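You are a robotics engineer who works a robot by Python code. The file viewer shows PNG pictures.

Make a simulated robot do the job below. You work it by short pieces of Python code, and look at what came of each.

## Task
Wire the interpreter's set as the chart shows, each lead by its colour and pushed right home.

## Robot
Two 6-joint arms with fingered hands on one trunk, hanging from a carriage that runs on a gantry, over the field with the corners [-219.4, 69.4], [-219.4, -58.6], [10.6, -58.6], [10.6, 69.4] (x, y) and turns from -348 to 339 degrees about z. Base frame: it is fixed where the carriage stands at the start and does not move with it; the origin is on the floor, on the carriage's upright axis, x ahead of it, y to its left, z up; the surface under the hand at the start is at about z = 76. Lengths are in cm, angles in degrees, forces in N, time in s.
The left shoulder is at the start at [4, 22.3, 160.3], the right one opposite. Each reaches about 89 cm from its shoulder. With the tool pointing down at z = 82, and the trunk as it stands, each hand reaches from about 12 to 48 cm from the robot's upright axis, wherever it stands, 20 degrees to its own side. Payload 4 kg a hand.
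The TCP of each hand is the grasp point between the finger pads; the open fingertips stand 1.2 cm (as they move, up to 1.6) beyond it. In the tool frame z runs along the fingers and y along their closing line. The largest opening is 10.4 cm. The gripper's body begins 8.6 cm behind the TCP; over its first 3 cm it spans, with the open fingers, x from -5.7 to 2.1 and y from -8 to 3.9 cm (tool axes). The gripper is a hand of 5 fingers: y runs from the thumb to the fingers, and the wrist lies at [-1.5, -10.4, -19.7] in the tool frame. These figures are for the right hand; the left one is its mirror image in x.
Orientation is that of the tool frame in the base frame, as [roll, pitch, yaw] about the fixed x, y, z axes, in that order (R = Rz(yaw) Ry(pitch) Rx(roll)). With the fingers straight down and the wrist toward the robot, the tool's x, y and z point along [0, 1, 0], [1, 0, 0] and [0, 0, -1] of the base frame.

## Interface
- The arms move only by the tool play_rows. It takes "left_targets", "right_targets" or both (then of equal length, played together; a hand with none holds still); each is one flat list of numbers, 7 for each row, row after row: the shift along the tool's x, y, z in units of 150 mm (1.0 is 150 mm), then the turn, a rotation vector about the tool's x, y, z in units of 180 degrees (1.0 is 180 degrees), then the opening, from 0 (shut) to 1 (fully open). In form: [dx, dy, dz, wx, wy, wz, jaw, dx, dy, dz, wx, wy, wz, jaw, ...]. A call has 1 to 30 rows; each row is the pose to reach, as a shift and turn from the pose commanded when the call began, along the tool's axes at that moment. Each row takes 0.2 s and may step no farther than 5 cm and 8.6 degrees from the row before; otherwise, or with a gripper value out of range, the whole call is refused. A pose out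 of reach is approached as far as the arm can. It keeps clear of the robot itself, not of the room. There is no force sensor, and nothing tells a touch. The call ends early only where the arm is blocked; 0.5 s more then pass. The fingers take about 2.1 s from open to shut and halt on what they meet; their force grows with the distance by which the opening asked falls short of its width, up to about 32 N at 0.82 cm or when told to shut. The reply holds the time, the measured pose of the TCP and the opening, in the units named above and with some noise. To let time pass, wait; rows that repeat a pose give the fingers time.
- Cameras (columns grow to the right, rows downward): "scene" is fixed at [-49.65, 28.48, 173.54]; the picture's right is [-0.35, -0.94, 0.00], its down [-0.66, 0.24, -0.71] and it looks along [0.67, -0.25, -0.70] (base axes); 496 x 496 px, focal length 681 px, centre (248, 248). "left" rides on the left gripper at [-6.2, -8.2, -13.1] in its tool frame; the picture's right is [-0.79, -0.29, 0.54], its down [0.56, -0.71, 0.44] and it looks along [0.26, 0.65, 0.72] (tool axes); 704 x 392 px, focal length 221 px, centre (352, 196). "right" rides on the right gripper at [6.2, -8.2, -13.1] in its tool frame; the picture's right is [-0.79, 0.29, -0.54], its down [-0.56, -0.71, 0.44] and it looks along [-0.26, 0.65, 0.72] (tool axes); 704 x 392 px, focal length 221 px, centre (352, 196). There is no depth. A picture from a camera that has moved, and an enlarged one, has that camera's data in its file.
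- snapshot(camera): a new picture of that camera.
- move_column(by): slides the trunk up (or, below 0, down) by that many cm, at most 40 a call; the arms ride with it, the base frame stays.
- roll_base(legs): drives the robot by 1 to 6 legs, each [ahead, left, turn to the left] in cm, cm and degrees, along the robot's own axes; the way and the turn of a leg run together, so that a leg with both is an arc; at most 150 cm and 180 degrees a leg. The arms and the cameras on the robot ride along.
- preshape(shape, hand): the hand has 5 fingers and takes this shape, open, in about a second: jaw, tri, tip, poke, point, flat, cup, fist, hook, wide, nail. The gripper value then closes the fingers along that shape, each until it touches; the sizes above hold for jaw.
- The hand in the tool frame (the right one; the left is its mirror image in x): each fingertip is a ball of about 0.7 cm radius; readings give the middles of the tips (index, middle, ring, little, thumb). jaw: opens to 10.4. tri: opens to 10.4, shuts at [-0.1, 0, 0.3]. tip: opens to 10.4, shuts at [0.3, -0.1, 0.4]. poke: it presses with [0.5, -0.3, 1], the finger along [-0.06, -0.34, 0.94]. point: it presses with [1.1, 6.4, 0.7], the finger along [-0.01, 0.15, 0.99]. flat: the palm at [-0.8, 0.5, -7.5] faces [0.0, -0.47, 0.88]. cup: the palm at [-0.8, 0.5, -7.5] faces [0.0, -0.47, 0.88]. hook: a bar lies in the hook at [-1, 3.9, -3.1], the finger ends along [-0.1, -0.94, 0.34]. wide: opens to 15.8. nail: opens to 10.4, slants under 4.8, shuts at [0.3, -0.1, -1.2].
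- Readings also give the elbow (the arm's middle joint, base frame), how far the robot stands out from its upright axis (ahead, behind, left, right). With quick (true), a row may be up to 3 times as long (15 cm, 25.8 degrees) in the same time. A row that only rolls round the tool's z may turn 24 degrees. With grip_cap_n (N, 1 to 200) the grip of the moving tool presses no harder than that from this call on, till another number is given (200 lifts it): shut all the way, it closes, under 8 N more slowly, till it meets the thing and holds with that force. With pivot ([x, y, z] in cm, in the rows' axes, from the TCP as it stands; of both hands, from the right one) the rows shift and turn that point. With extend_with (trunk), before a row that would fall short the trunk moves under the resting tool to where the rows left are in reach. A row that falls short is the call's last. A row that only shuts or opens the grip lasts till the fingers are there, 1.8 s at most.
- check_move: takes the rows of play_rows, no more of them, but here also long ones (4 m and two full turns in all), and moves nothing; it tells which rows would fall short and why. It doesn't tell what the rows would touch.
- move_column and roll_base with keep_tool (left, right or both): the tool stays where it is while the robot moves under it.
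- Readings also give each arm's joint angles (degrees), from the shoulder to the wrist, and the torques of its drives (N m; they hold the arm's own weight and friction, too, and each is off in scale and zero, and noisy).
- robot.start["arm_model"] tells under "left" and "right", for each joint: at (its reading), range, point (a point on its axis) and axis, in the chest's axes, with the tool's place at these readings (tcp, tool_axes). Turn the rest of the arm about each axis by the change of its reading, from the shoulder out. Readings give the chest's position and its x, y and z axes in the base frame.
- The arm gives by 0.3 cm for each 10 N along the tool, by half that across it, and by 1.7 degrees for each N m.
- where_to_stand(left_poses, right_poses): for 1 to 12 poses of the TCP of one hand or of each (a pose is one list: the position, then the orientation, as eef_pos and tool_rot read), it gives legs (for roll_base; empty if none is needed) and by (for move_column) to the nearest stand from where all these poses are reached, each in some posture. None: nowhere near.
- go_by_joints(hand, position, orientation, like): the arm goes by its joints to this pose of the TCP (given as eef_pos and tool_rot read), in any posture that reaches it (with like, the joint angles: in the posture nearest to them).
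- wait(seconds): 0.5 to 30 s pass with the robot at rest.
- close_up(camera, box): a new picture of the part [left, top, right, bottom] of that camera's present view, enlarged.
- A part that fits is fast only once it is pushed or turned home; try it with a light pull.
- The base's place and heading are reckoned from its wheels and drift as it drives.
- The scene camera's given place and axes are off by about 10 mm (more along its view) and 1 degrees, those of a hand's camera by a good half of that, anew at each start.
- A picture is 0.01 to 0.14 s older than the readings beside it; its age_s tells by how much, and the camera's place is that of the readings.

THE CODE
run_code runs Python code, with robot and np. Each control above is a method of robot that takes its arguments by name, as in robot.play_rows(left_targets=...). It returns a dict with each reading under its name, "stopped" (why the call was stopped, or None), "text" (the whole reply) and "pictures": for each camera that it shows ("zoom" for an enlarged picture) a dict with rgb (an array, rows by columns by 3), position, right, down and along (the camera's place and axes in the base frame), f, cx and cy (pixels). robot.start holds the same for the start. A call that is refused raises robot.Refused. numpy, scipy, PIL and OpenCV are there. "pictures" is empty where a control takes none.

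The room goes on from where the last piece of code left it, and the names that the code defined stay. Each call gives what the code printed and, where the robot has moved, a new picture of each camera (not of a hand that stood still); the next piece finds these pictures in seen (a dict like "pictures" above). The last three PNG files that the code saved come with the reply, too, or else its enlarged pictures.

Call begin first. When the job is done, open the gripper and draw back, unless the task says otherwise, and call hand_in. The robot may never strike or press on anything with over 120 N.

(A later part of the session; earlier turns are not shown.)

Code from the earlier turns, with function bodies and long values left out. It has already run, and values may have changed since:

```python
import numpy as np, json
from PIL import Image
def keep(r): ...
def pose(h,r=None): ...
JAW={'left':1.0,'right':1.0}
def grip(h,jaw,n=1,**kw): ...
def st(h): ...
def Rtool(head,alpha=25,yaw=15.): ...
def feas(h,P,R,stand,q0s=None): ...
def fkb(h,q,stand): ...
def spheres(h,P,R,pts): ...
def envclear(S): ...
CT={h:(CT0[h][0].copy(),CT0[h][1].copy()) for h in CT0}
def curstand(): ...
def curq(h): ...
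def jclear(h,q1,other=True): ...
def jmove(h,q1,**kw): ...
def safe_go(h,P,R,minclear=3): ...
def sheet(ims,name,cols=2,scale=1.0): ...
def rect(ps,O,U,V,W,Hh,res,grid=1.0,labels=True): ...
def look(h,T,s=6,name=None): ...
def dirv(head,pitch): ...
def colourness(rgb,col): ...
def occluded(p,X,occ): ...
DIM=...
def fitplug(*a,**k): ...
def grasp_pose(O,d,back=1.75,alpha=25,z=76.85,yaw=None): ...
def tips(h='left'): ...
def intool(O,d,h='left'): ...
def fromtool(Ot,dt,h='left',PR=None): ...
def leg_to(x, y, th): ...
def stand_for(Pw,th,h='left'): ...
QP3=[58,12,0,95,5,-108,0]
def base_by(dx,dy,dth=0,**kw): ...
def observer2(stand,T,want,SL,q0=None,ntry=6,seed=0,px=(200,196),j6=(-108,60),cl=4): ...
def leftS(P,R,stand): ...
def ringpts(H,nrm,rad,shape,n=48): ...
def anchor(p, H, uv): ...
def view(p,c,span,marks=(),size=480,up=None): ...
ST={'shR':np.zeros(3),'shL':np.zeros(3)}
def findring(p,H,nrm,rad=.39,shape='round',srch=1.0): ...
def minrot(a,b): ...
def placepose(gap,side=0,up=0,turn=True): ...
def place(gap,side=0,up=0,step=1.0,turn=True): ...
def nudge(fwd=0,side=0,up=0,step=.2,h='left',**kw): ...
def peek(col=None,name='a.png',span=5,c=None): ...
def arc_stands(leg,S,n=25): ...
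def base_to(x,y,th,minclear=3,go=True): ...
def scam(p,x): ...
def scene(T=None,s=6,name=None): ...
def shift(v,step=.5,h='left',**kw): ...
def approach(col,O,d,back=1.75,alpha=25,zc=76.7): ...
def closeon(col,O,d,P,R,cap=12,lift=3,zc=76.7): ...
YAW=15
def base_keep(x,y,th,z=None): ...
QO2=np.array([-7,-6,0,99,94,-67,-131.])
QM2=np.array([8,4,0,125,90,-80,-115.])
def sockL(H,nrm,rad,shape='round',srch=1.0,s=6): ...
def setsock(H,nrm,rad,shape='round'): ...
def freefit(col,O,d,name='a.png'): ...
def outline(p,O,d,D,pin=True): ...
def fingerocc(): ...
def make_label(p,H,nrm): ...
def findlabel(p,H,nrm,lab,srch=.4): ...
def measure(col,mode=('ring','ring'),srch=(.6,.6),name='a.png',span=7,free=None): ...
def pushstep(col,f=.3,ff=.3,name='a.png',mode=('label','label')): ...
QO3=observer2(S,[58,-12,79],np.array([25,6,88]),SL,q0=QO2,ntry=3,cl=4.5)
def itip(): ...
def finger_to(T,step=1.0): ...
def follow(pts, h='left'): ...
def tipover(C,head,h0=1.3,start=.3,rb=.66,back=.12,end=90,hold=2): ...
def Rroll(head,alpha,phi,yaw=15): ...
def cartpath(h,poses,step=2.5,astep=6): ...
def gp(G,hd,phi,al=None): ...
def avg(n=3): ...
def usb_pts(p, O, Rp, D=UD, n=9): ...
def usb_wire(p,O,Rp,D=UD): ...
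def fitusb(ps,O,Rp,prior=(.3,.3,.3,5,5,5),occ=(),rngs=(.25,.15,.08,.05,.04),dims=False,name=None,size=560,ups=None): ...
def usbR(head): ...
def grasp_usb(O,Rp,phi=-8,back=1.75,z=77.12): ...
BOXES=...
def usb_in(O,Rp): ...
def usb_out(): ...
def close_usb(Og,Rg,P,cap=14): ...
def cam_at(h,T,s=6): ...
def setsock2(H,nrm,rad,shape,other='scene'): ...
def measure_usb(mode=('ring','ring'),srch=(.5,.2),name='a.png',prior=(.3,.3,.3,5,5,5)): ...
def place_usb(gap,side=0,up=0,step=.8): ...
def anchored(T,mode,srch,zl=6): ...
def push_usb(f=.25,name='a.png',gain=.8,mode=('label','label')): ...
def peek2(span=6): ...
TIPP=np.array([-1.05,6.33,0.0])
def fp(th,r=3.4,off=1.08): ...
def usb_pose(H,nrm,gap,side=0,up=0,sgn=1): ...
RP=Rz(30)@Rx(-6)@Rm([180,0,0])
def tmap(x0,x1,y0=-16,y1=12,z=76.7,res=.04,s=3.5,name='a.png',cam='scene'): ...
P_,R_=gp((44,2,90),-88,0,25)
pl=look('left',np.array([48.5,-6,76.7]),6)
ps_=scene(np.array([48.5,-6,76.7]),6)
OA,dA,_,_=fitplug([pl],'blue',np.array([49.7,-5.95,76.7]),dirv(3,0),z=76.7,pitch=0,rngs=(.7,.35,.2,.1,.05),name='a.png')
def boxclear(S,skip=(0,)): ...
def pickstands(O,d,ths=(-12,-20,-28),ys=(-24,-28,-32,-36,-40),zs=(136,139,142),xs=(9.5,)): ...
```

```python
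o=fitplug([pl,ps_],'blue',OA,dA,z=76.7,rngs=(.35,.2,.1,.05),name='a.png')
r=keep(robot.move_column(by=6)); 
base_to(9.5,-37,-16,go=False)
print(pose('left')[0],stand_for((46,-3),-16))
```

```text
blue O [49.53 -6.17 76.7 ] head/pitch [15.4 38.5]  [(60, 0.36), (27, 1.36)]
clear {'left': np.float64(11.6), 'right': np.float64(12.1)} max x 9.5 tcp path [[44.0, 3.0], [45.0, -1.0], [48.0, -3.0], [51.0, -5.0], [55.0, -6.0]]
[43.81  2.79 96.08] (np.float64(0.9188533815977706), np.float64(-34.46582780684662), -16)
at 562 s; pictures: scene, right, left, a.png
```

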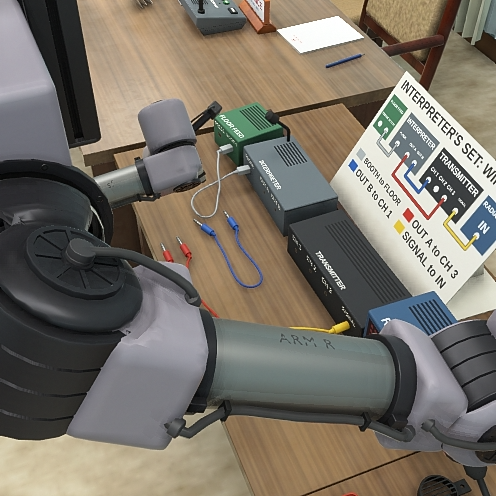

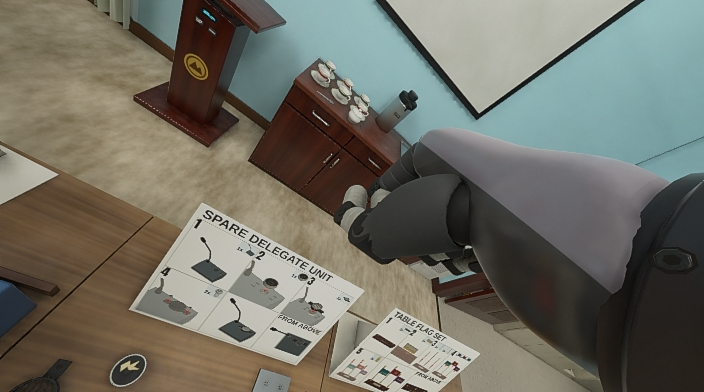

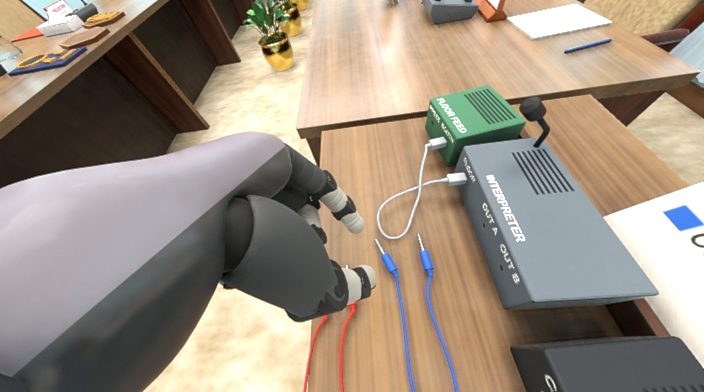

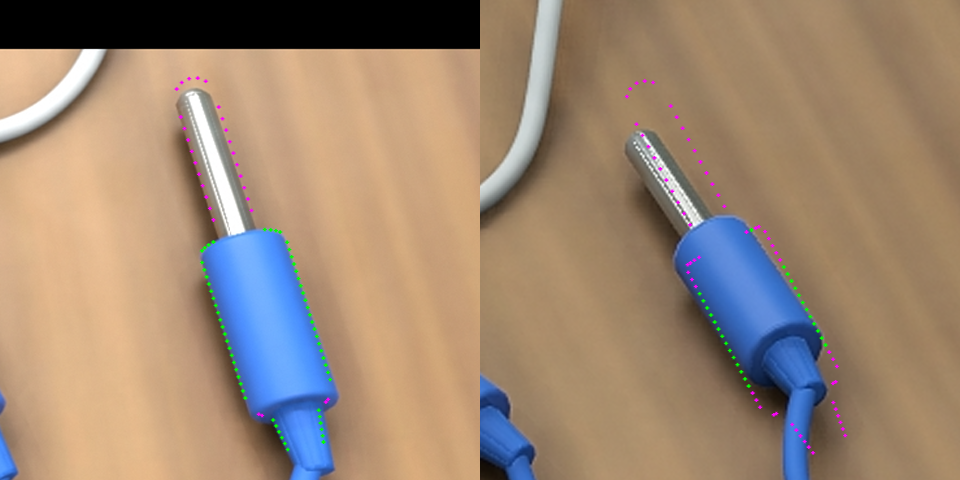

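```python
shift([0,0,0.01])
r=base_to(4,-37,-16)
if r: r=base_to(9.5,-37,-16)
r=keep(robot.move_column(by=float(139-curstand()[3]))); st('left')
P_,R_=grasp_pose(OA,dA,z=76.95); r=safe_go('left',P_+[0,0,9],R_); st('left')
pl=look('left',OA-dA,4); o=fitplug([pl],'blue',OA,dA,z=76.7,pitch=0,occ=fingerocc(),rngs=(1.0,.7,.35,.2,.1,.05),name='a.png')
```

```text
shift asked [0.   0.   0.01] moved [ 0.04 -0.15  0.03]
clear {'left': np.float64(11.1), 'right': np.float64(12.1)} max x 4.0 tcp path [[44.0, 3.0], [44.0, 0.0], [45.0, -2.0], [47.0, -4.0], [49.0, -6.0]]
stand [  3.8 -37.  -16.3 141.6]
clear {'left': np.float64(11.0), 'right': np.float64(24.1)} max x 9.5 tcp path [[49.0, -6.0], [51.0, -6.0], [52.0, -6.0], [53.0, -6.0], [55.0, -6.0]]
stand [  9.5 -36.9 -15.9 141.7]
left [54.63, -5.47, 93.5] [-173.1, 24.2, -179.3] gap 2.36 q [-17.4, 12.3, 0.0, 117.5, -24.9, -89.6, 115.9] tips [-0.68, 1.94, 0.37] [0.01, -2.06, 0.36]
left [47.39, -6.38, 86.17] [-173.2, 24.0, -159.6] gap 2.36 q [-21.8, 0.6, 0.0, 107.8, -37.3, -88.0, 135.2] tips [-0.68, 1.94, 0.37] [0.01, -2.06, 0.36]
blue O [49.7  -5.99 76.7 ] head/pitch [4.3 0. ]  [(25, 0.53)]
at 571 s; pictures: scene, right, left, a.png
```

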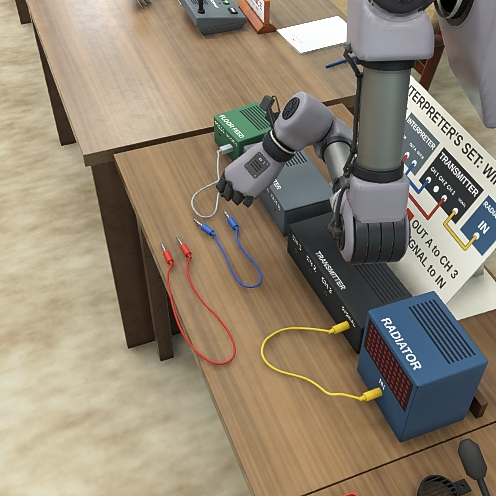

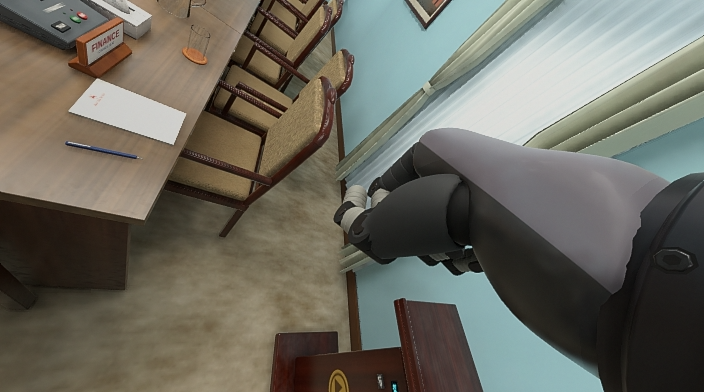

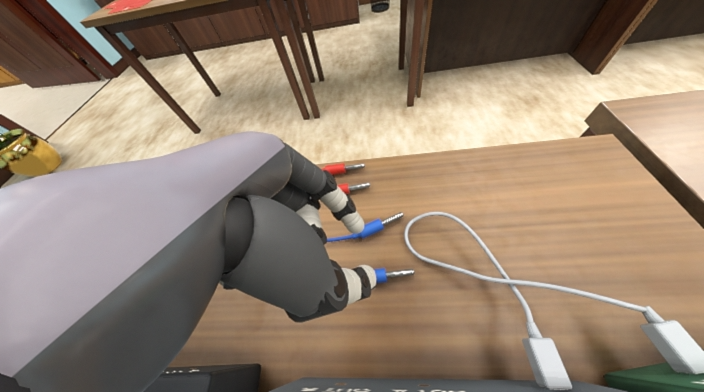

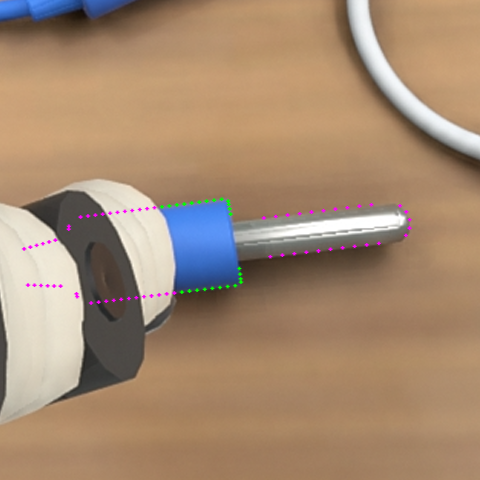

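```python
A=approach('blue',o[0],o[1])
```

```text
blue O [49.6  -5.98 76.7 ] head/pitch [4.3 0. ]  [(37, 0.26)]
blue O [49.75 -5.99 76.7 ] head/pitch [4. 0.]  [(51, 0.7)]
to go [-0.08  0.06 -0.95] [-0.  -0.1 -0.2]
left [47.62, -6.21, 78.08] [-173.2, 24.0, -159.4] gap 2.36 q [-19.3, 0.9, 0.0, 90.6, -38.3, -76.2, 144.4] tips [-0.68, 1.94, 0.37] [0.01, -2.06, 0.36]
at 575 s; pictures: scene, left, b.png, a.png
```

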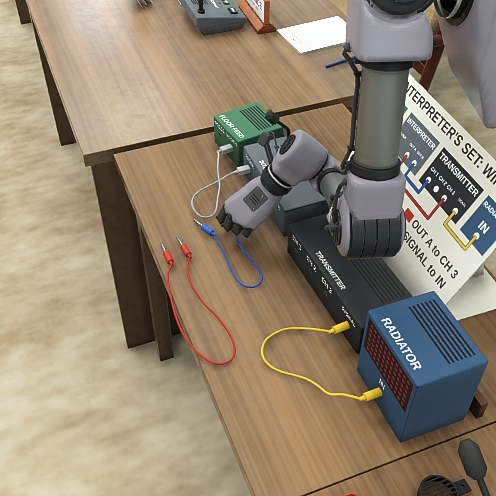

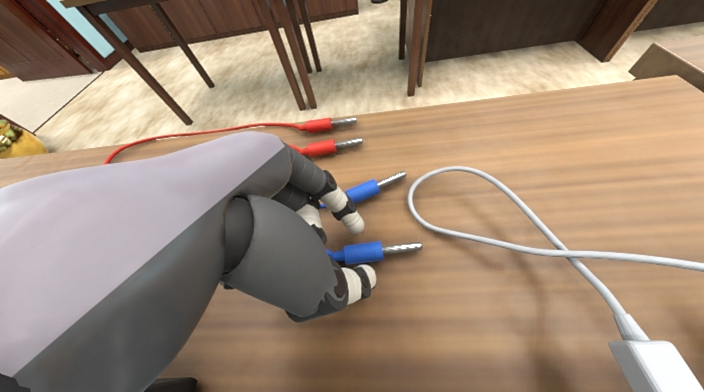

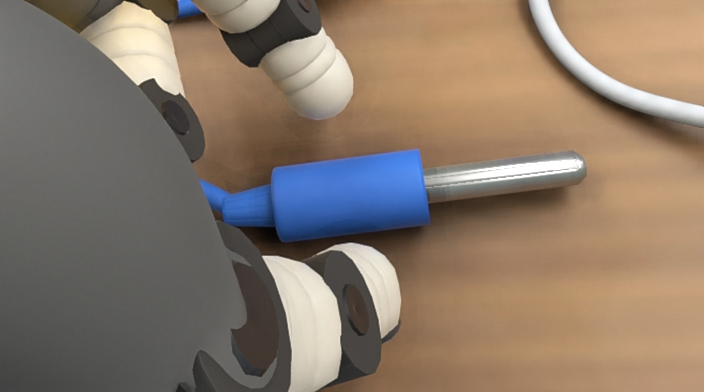

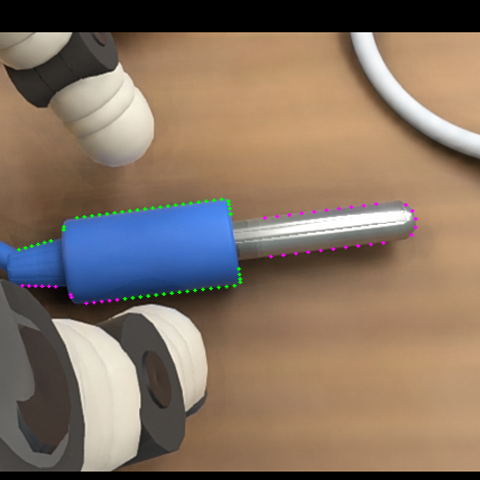

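```python
closeon('blue',*A)
```

```text
shift asked [-0.08  0.05 -0.95] moved [-0.23  0.03 -1.01]
tips (array([47.57, -4.26, 76.76]), array([48.17, -8.02, 77.03]))
blue O [49.58 -6.07 76.7 ] head/pitch [3.8 0. ]  [(50, 0.23)]
left [47.47, -6.18, 77.01] [-173.2, 24.0, -159.5] gap 0.75 q [-19.0, 0.8, 0.0, 88.5, -38.7, -74.9, 145.6] tips [-0.63, 1.07, 0.44] [0.13, -1.21, 0.3]
shift asked [0 0 3] moved [-0.09  0.01  3.02]
left [47.38, -6.17, 80.03] [-173.2, 23.9, -159.5] gap 0.67 q [-20.5, 0.9, 0.0, 95.4, -37.8, -79.2, 142.0] tips [-0.63, 1.07, 0.44] [0.11, -1.19, 0.32]
blue O [49.55 -5.96 79.02] head/pitch [ 0.3 -0.8]  [(32, 0.18)]
in tool [-1.72 -0.51  1.17] [-0.88 -0.24  0.42] -> [-1.51 -0.35  1.83] [-0.85 -0.3   0.43]
at 579 s; pictures: scene, left, a.png
```

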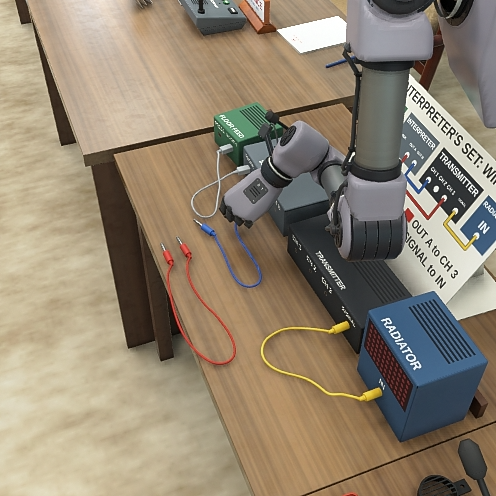

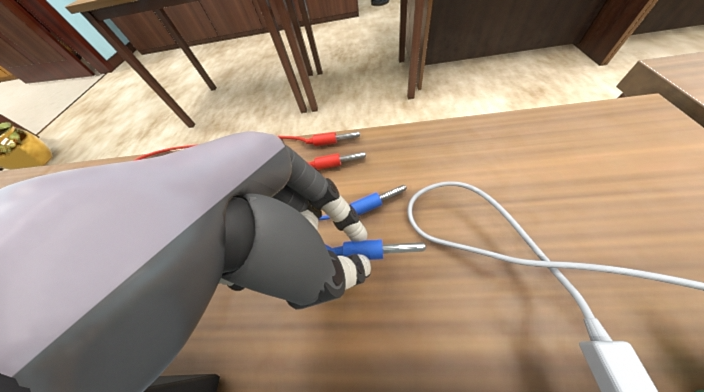

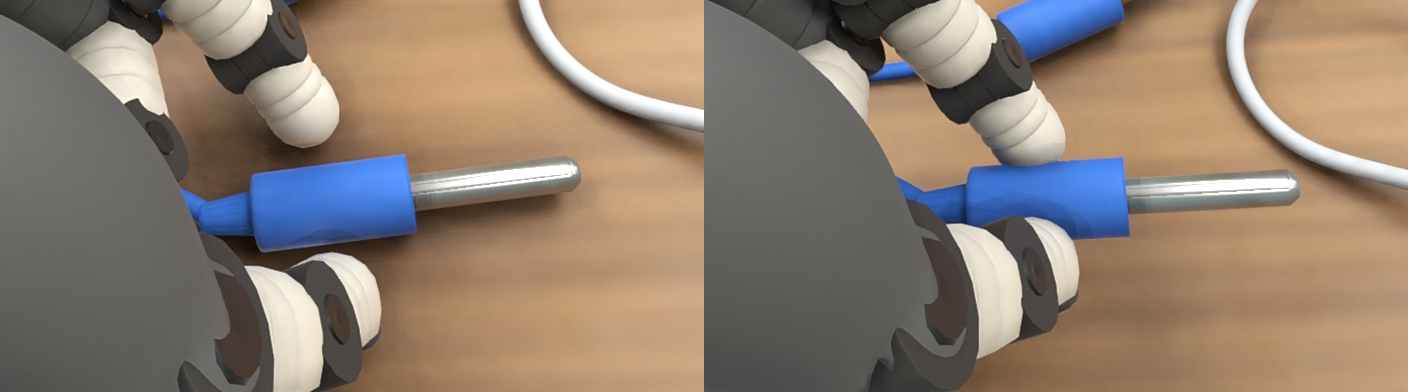

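```python
ST['Ot']=np.array([-1.72,-.55,1.3])
r=keep(robot.move_column(by=3.5)); st('left'); print(fromtool(ST['Ot'],ST['dt']))
for th in (-50,-80,-88,-95,-106): print(np.round(stand_for((45.5,-3),th),1))
HO=np.array([45.5,-14.5,80]);nO=dirv(-90,0)
R_=minrot(Rtool(-90)@ST['dt'],nO)@Rtool(-90)
for S in [(10,35,-88,138),(10,38,-88,138),(10,35,-95,138),(10,38,-95,138),(10,41,-95,138),(10,38,-90,142),(7,38,-90,140)]:
    print(S,[feas('left',HO-g*nO-R_@ST['Ot'],R_,S,q0s=[curq('left')])[0].round(0) for g in (0,6)])
```

```text
left [47.3, -6.26, 83.65] [-173.2, 23.9, -159.5] gap 0.73 q [-20.5, 0.9, 0.0, 95.9, -37.7, -79.5, 141.8] tips [-0.64, 0.92, 0.48] [0.01, -1.23, 0.3]
(array([49.48, -6.19, 83.23]), array([ 1.  ,  0.01, -0.01]))
[ -3.   -7.2 -50. ]
[  1.4  17.6 -80. ]
[  4.7  23.6 -88. ]
[  8.2  28.4 -95. ]
[  14.9   34.9 -106. ]
(10, 35, -88, 138) [array([  7.,  -5.,   0.,  71., -44., -71., 128.]), array([ -4.,  -5.,   0.,  83., -44., -71., 126.])]
(10, 38, -88, 138) [array([ 12.,  -5.,   0.,  64., -44., -70., 129.]), array([  1.,  -5.,   0.,  77., -44., -71., 127.])]
(10, 35, -95, 138) [array([  1.,   1.,   0.,  78., -38., -75., 131.]), array([ -9.,   0.,   0.,  88., -38., -75., 131.])]
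(10, 38, -95, 138) [array([  7.,   1.,   0.,  72., -38., -74., 131.]), array([ -4.,   1.,   0.,  83., -38., -75., 131.])]
(10, 41, -95, 138) [array([ 12.,   2.,   0.,  65., -38., -73., 132.]), array([  1.,   1.,   0.,  78., -38., -75., 131.])]
(10, 38, -90, 142) [array([ 12.,  -3.,   0.,  56., -44., -65., 136.]), array([  2.,  -3.,   0.,  70., -44., -66., 133.])]
(7, 38, -90, 140) [array([ 11.,   0.,   0.,  61., -40., -67., 131.]), array([  1.,   0.,   0.,  75., -39., -69., 129.])]
at 580 s; pictures: scene, right, left
```

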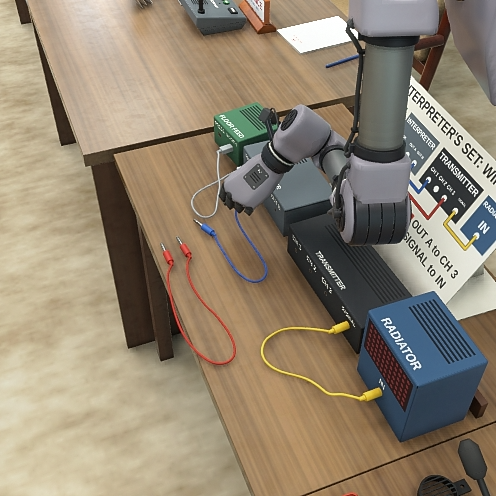

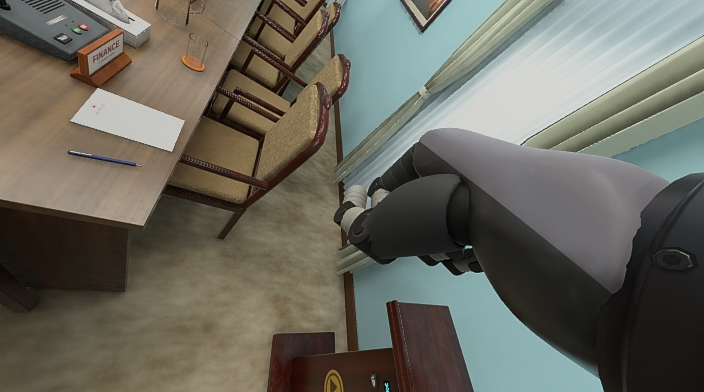

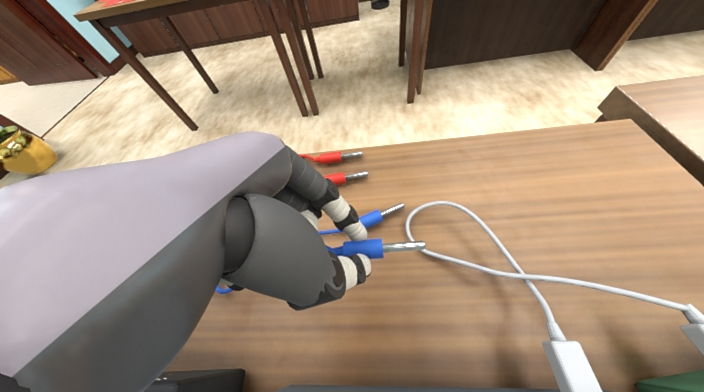

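```python
r=base_to(*stand_for((45.8,-4.5),-55))
if r: r=base_to(*stand_for((45.5,-3.5),-94))
st('left'); print(fromtool(ST['Ot'],ST['dt']))
base_keep(9.5,37,-93)
```

```text
clear {'left': np.float64(4.5), 'right': np.float64(13.1)} max x 9.4 tcp path [[47.0, -6.0], [47.0, -6.0], [47.0, -5.0], [46.0, -5.0], [46.0, -4.0]]
stand [ -3.   -4.4 -54.5 142.1]
clear {'left': np.float64(6.5), 'right': np.float64(12.7)} max x 7.5 tcp path [[46.0, -4.0], [46.0, -4.0], [46.0, -4.0], [46.0, -4.0], [45.0, -3.0]]
stand [  7.7  26.9 -94.4 142.3]
left [45.54, -4.16, 83.43] [-173.0, 24.3, 122.3] gap 0.74 q [-20.7, 0.8, 0.0, 95.9, -37.9, -79.1, 142.3] tips [-0.59, 1.04, 0.61] [-0.07, -1.21, 0.24]
(array([46.05, -6.29, 83.02]), array([ 0.21, -0.98, -0.01]))
stand [  9.7  37.  -93.1 142.2]
left [45.41, -4.2, 83.56] [-173.1, 24.2, 122.0] gap 0.75 q [-2.9, -2.0, 0.0, 80.5, -40.6, -80.3, 139.7] tips [-0.59, 1.04, 0.61] [-0.07, -1.21, 0.24]
at 588 s; pictures: scene, right, left
```

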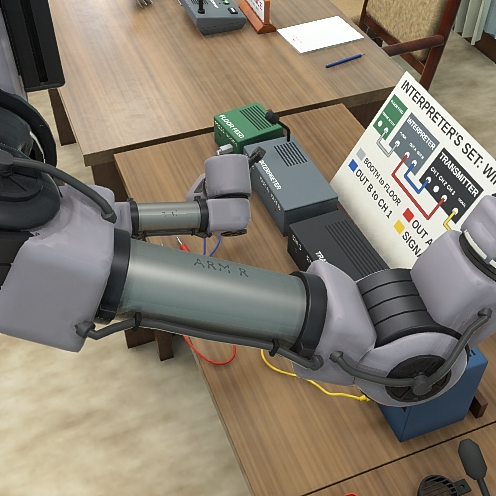

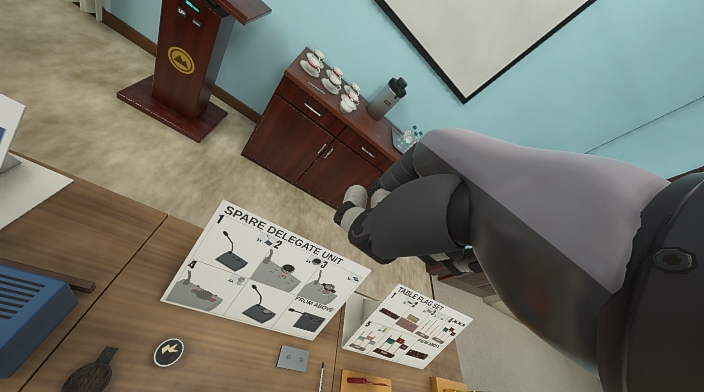

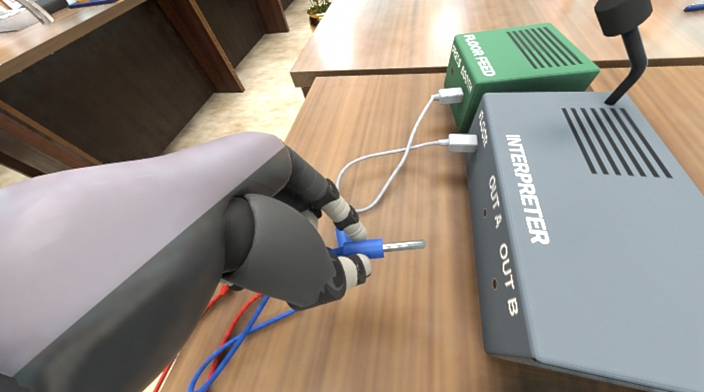

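```python
a=sockL(HO,nO,.39); b=sockL(np.array([51.5,-14.5,80]),nO,.39); print(a[:2],b[:2]); sheet([a[2],b[2]],'a.png')
HO=a[0]
S=curstand()
for q in (QO2,QO3):
    P_,R_,pts=fkb('right',np.array(q,float),S);print(P_+R_@CT['right'][0])
R_=minrot(Rtool(-90)@ST['dt'],nO)@Rtool(-90)
for z in (142.2,139,136):
    S2=(S[0],S[1],S[2],z);q,e,SL=leftS(HO-2*nO-R_@ST['Ot'],R_,S2);print(z,q.round(0))
    qo=observer2(S2,HO-2*nO,HO+[-20,4,6],SL,q0=QO2,ntry=3)
```

```text
(array([ 45.45, -14.53,  80.  ]), np.float32(11.033894)) (array([ 51.45, -14.55,  80.  ]), np.float32(10.191875))
[-1.06  4.44 94.39]
[ 1.67  9.99 93.39]
142.2 [  5.  -0.   0.  66. -41. -67. 136.]
obs q [   7.   -7.    0.   73.   97.  -77. -143.] cam [ 1. -0. 89.] px 189 199 env 3.9 arm 14.7 cost 30.5
139 [  3.  -0.   0.  74. -39. -72. 131.]
obs q [   5.   -7.    0.   80.   97.  -78. -141.] cam [ 1. -0. 88.] px 187 198 env 3.9 arm 15.0 cost 30.0
136 [  2.  -0.   0.  80. -39. -77. 127.]
obs q [   3.   -7.    0.   87.   97.  -77. -136.] cam [ 0. -0. 88.] px 183 196 env 3.9 arm 15.8 cost 30.8
at 588 s; pictures: a.png
```

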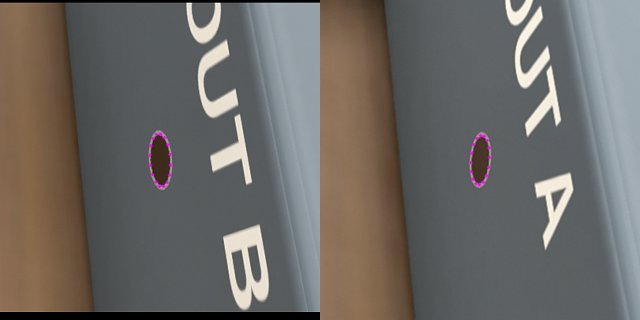

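```python
r=keep(robot.move_column(by=-2.5,keep_tool='left')); S=curstand(); print(S)
q,e,SL=leftS(HO-2*nO-R_@ST['Ot'],R_,S)
qo=observer2(S,HO-2*nO,HO+[-30,8,9],SL,q0=QO2,ntry=2,cl=5)
def go_obs(qo):
    c=jclear('right',np.array(QM2,float));print(c)
    if min(c)<3: return
    if jmove('right',np.array(QM2,float)) is None: return
    c=jclear('right',qo);print(c)
    if min(c)<3: return
    r=jmove('right',qo); st('right'); return r
def go_park():
    for q in (QM2,QP3):
        c=jclear('right',np.array(q,float));print(c)
        if min(c)<3: return
        r=jmove('right',np.array(q,float))
        if r is None: return
    st('right'); return r
r=go_obs(qo)
if r: setsock(HO,nO,.39)
```

```text
(np.float64(9.59), np.float64(37.1), np.float64(-93.07241098790946), np.float64(139.8))
obs q [   2.   -7.    0.   84.   95.  -74. -136.] cam [ 0.  1. 89.] px 189 195 env 4.9 arm 15.8 cost 13.7
(np.float64(9.9), np.float64(27.5))
(np.float64(2.0), np.float64(15.7))
at 595 s; pictures: scene, right
```

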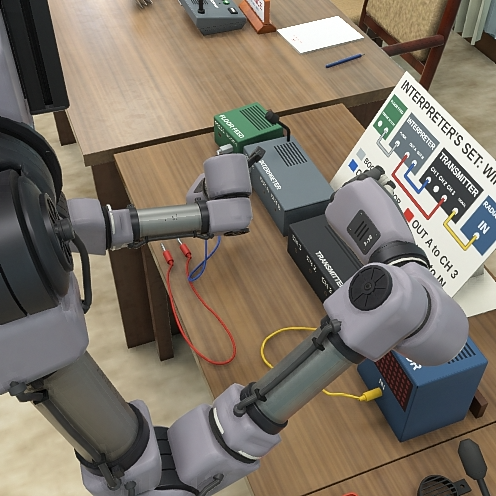

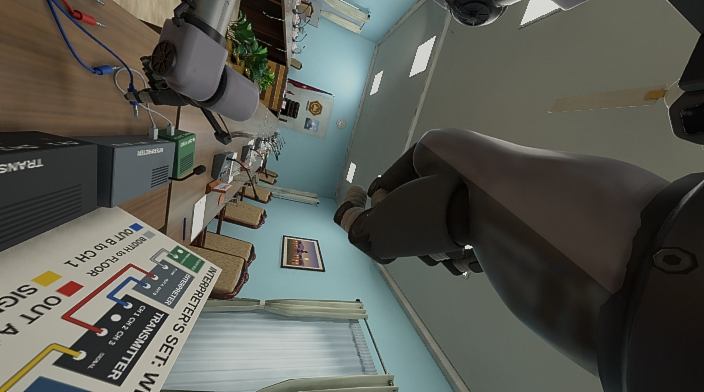

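```python
def go_obs(qo,via=True):
    for q in ([QM2] if via else [])+[QO3,qo]:
        q=np.array(q,float);c=jclear('right',q);print(c)
        if min(c)<3: return
        r=jmove('right',q)
        if r is None: return
    st('right'); return r
def go_park():
    for q in (QO3,QM2,QP3):
        c=jclear('right',np.array(q,float));print(c)
        if min(c)<3: return
        r=jmove('right',np.array(q,float))
        if r is None: return
    st('right'); return r
r=go_obs(qo,False)
if r:
    setsock(HO,nO,.39)
    pl=look('left',HO+[0,0,1],5); uv,s=findring(pl,HO,nO,.39,'round',.3); pl,sh=anchor(pl,HO,uv); print(s,sh); ST['lab']=make_label(pl,HO,nO)
    measure('blue',('ring','ring'))
```

```text
(np.float64(6.1), np.float64(16.5))
(np.float64(4.9), np.float64(15.7))
right [11.9, -9.12, 94.95] [113.6, 37.9, 62.1] gap 0.04 q [2.3, -6.6, 0.0, 83.9, 95.5, -74.0, -135.6] tips [0.65, -0.5, -5.74] [2.03, 1.78, -1.94]
right ring 4.9 [-0.08 -0.01 -0.41]
11.406486 [-0.01  0.01 -0.01]
blue O [45.92 -6.33 83.14] head/pitch [-74.5  -1. ]  [(25, 0.31), (11, 0.41)]
anchor [9.3, 6.3] shL [ 0.  0. -0.] shR [-0.11 -0.11 -0.35] | pinch back 1.76 above axis 0.27
TIP side 1.27 up 3.09 depth -5.30 | body gap 8.20 | yaw err 15.5 pitch -1.0
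at 598 s; pictures: scene, right, c.png, a.png
```

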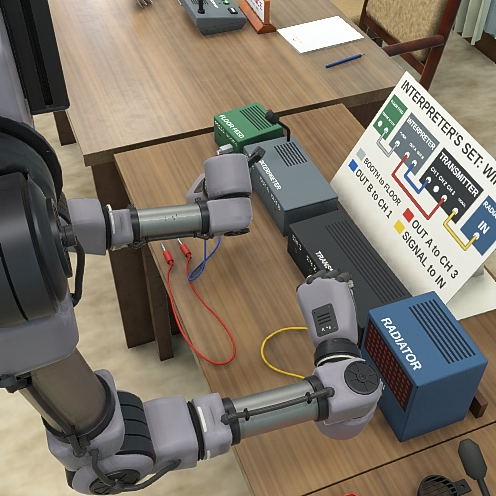

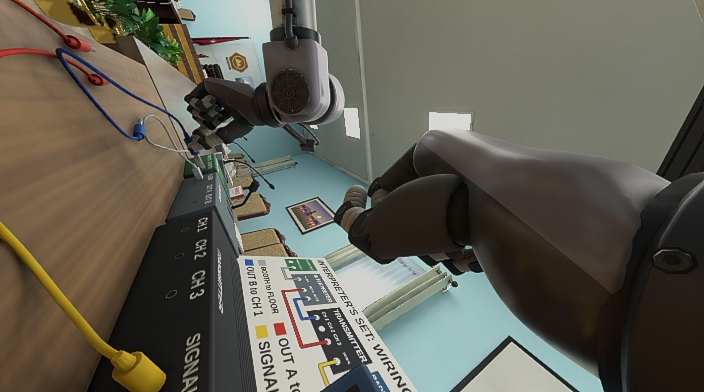

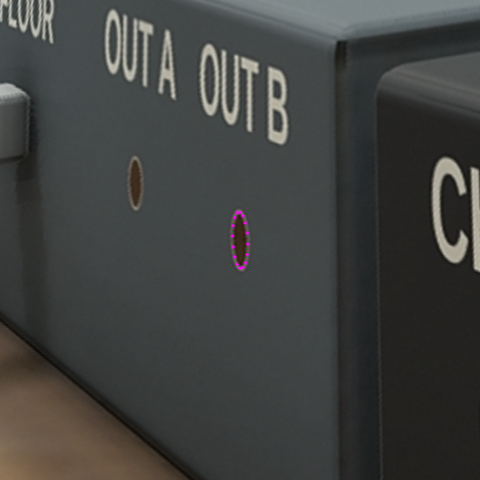

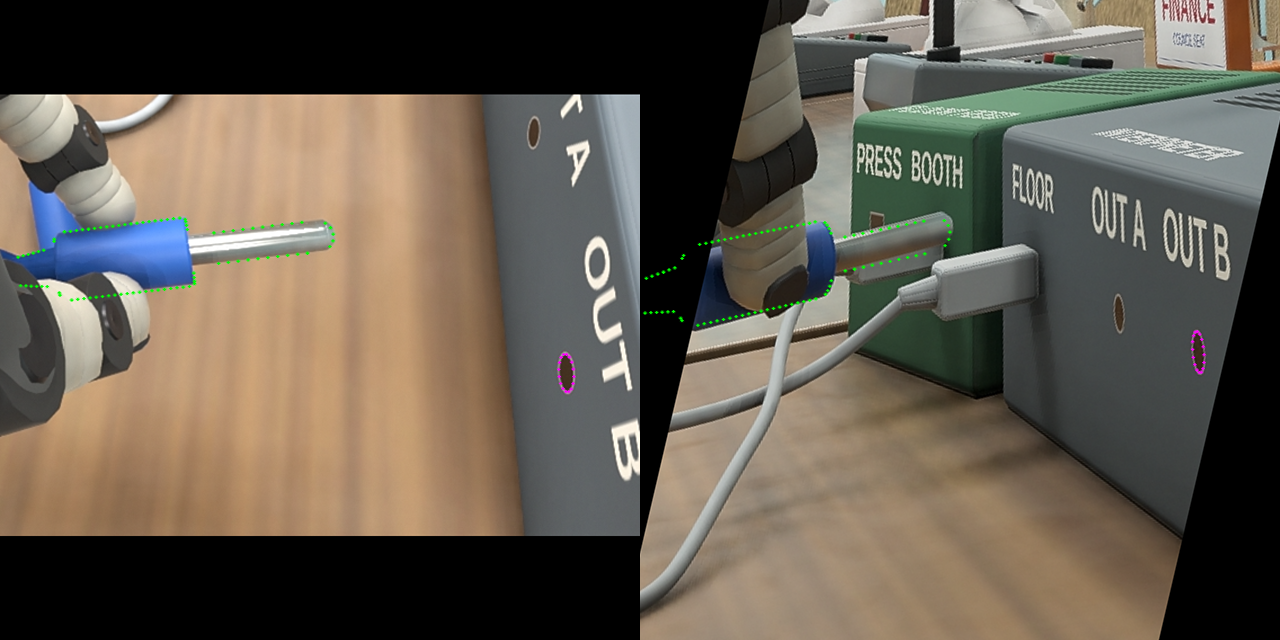

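```python
place(6,0,1); place(4.5,0,0); measure('blue')
```

```text
pose err [-0.07  0.07 -0.06]
pose err [0.05 0.04 0.06]
blue O [ 45.57 -10.1   80.06] head/pitch [-89.    2.3]  [(31, 0.4), (30, 1.51)]
anchor [10.3, 6.9] shL [-0.05 -0.08  0.01] shR [-0.13 -0.08 -0.51] | pinch back 1.79 above axis 0.38
TIP side 0.17 up 0.17 depth -1.43 | body gap 4.43 | yaw err 1.0 pitch 2.3
at 601 s; pictures: scene, left, a.png
```

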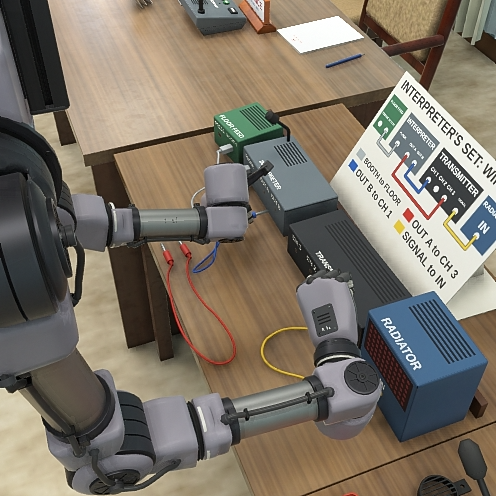

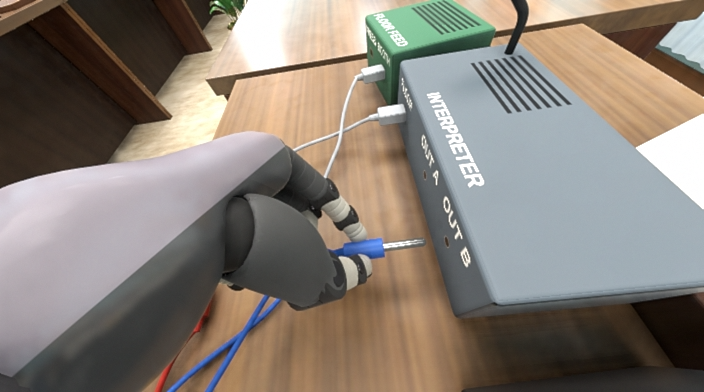

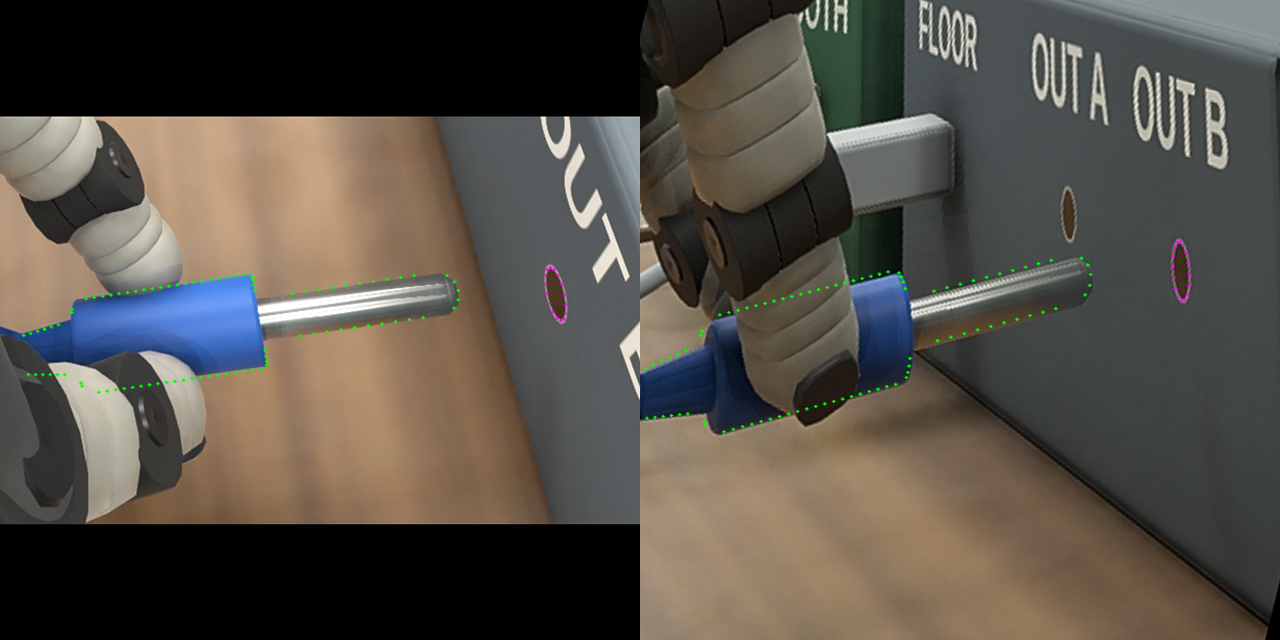

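```python
ps=ST['ps'];O,d=ST['O'],ST['d']
sheet([view(p,O+.3*d,6.5,[(outline(p,O,d,DIM['blue'])[0],(0,255,0))],size=760,up=[0,0,1] if i else None) for i,p in enumerate(ps)],'a.png')
```

```text
at 601 s; pictures: a.png
```

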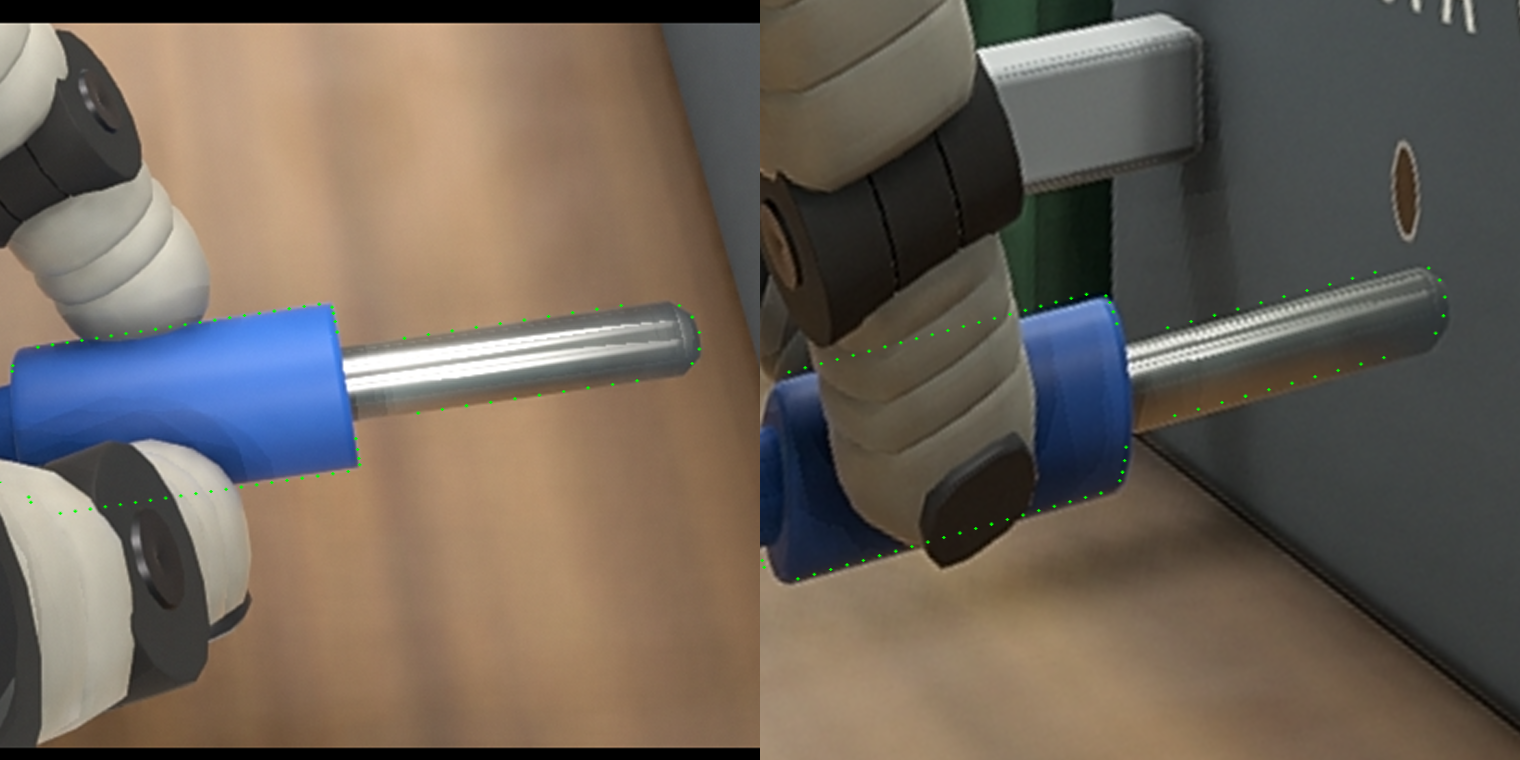

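```python
_occ0=occluded
FACE=[None]
def occluded(p,X,occ):
    m=_occ0(p,X,occ)
    if FACE[0] is not None: m=m|((X-FACE[0][0])@FACE[0][1]>-.15)
    return m
_fitplug0=fitplug
def fitplug(ps,col,O,d,**k):
    if len(ps)<2 or col=='yellow': return _fitplug0(ps,col,O,d,**k)
    k1=dict(k);k1['quiet']=True;k1['name']=None
    O1,d1,_,_=_fitplug0(ps,col,O,d,**k1)
    FACE[0]=(ST['H'],ST['n']);k2=dict(k);k2['rngs']=(.1,.07,.05);k2['kinds']=(0,1,2,3,4)
    try: return _fitplug0(ps,col,O1,d1,**k2)
    finally: FACE[0]=None
measure('blue',name='b.png')
place(3.6,0,0,step=.5); measure('blue')
```

```text
blue O [ 45.57 -10.1   80.03] head/pitch [-89.   2.]  [(55, 0.3), (48, 0.56)]
anchor [10.1, 5.4] shL [-0.05 -0.08  0.01] shR [-0.13 -0.09 -0.51] | pinch back 1.79 above axis 0.39
TIP side 0.17 up 0.13 depth -1.43 | body gap 4.43 | yaw err 1.0 pitch 2.0
pose err [-0.09 -0.14 -0.05]
blue O [ 45.43 -10.98  80.07] head/pitch [-89.6   0. ]  [(51, 0.34), (55, 0.37)]
anchor [7.9, 6.1] shL [0.04 0.02 0.02] shR [-0.17 -0.16 -0.59] | pinch back 1.80 above axis 0.29
TIP side -0.00 up 0.07 depth -0.55 | body gap 3.55 | yaw err 0.4 pitch 0.0
at 603 s; pictures: scene, left, b.png, a.png
```

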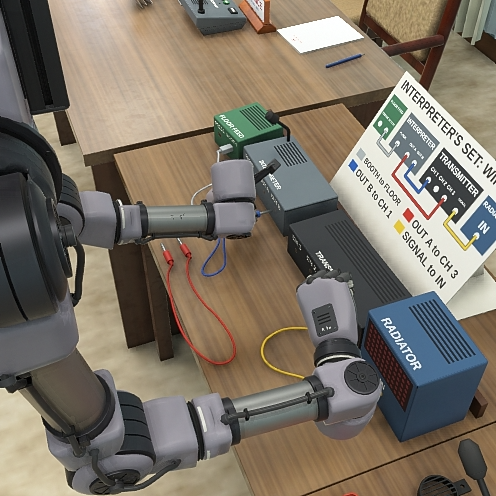

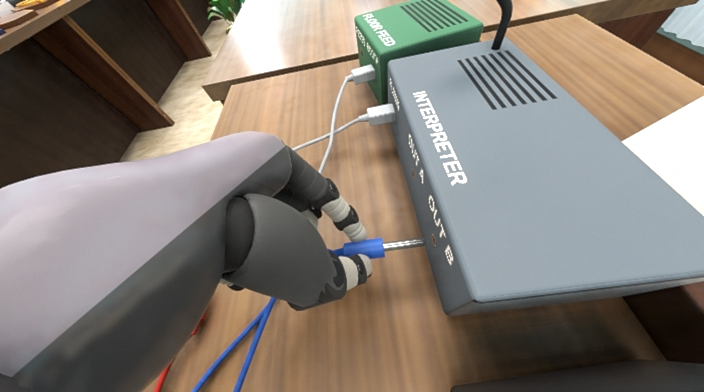

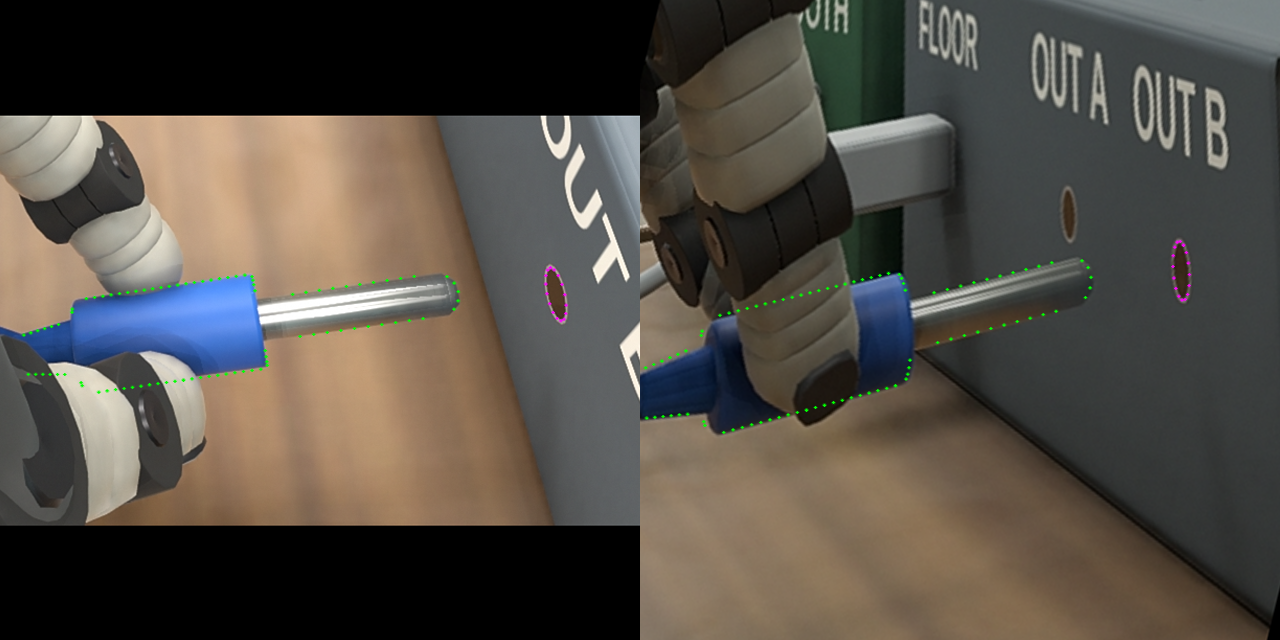

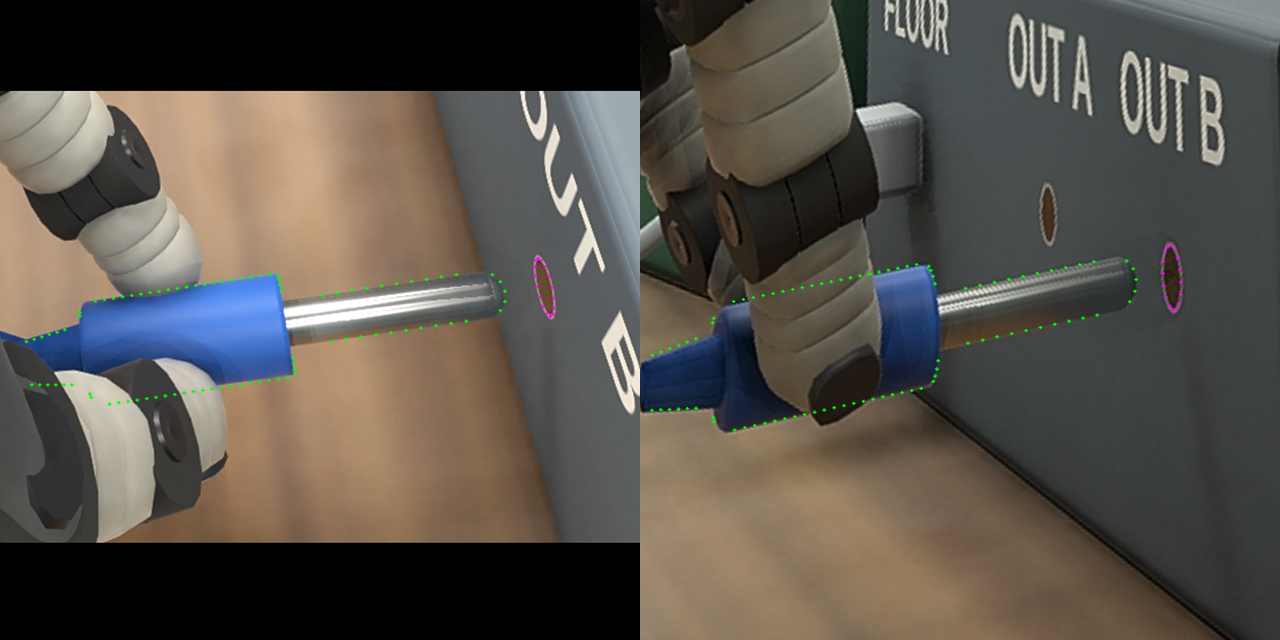

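```python
nudge(.35,0,-.06); measure('blue',('label','label'),(.3,.3),name='b.png')
e=ST['e']
if abs(e[1])<.12 and abs(e[2])<.12:
    nudge(.7,-e[1],-e[2],step=.12); measure('blue',('label','label'),(.3,.3))
```

```text
asked 0.35 0.00 -0.06 moved 0.36 0.14 0.06 dtorque [ 0.7 -0.5  0.1  0.1  0.  -0.  -0.1] tips [-0.64, 0.98, 0.4] [0.0, -1.25, 0.25]
blue O [ 45.33 -11.27  80.08] head/pitch [-91.7  -0.1]  [(53, 0.38), (58, 0.33)]
anchor [85.7, 61.0] shL [-0.12  0.02 -0.04] shR [-0.15 -0.14 -0.5 ] | pinch back 1.71 above axis 0.28
TIP side -0.21 up 0.08 depth -0.26 | body gap 3.26 | yaw err -1.7 pitch -0.1
at 604 s; pictures: scene, left, b.png
```

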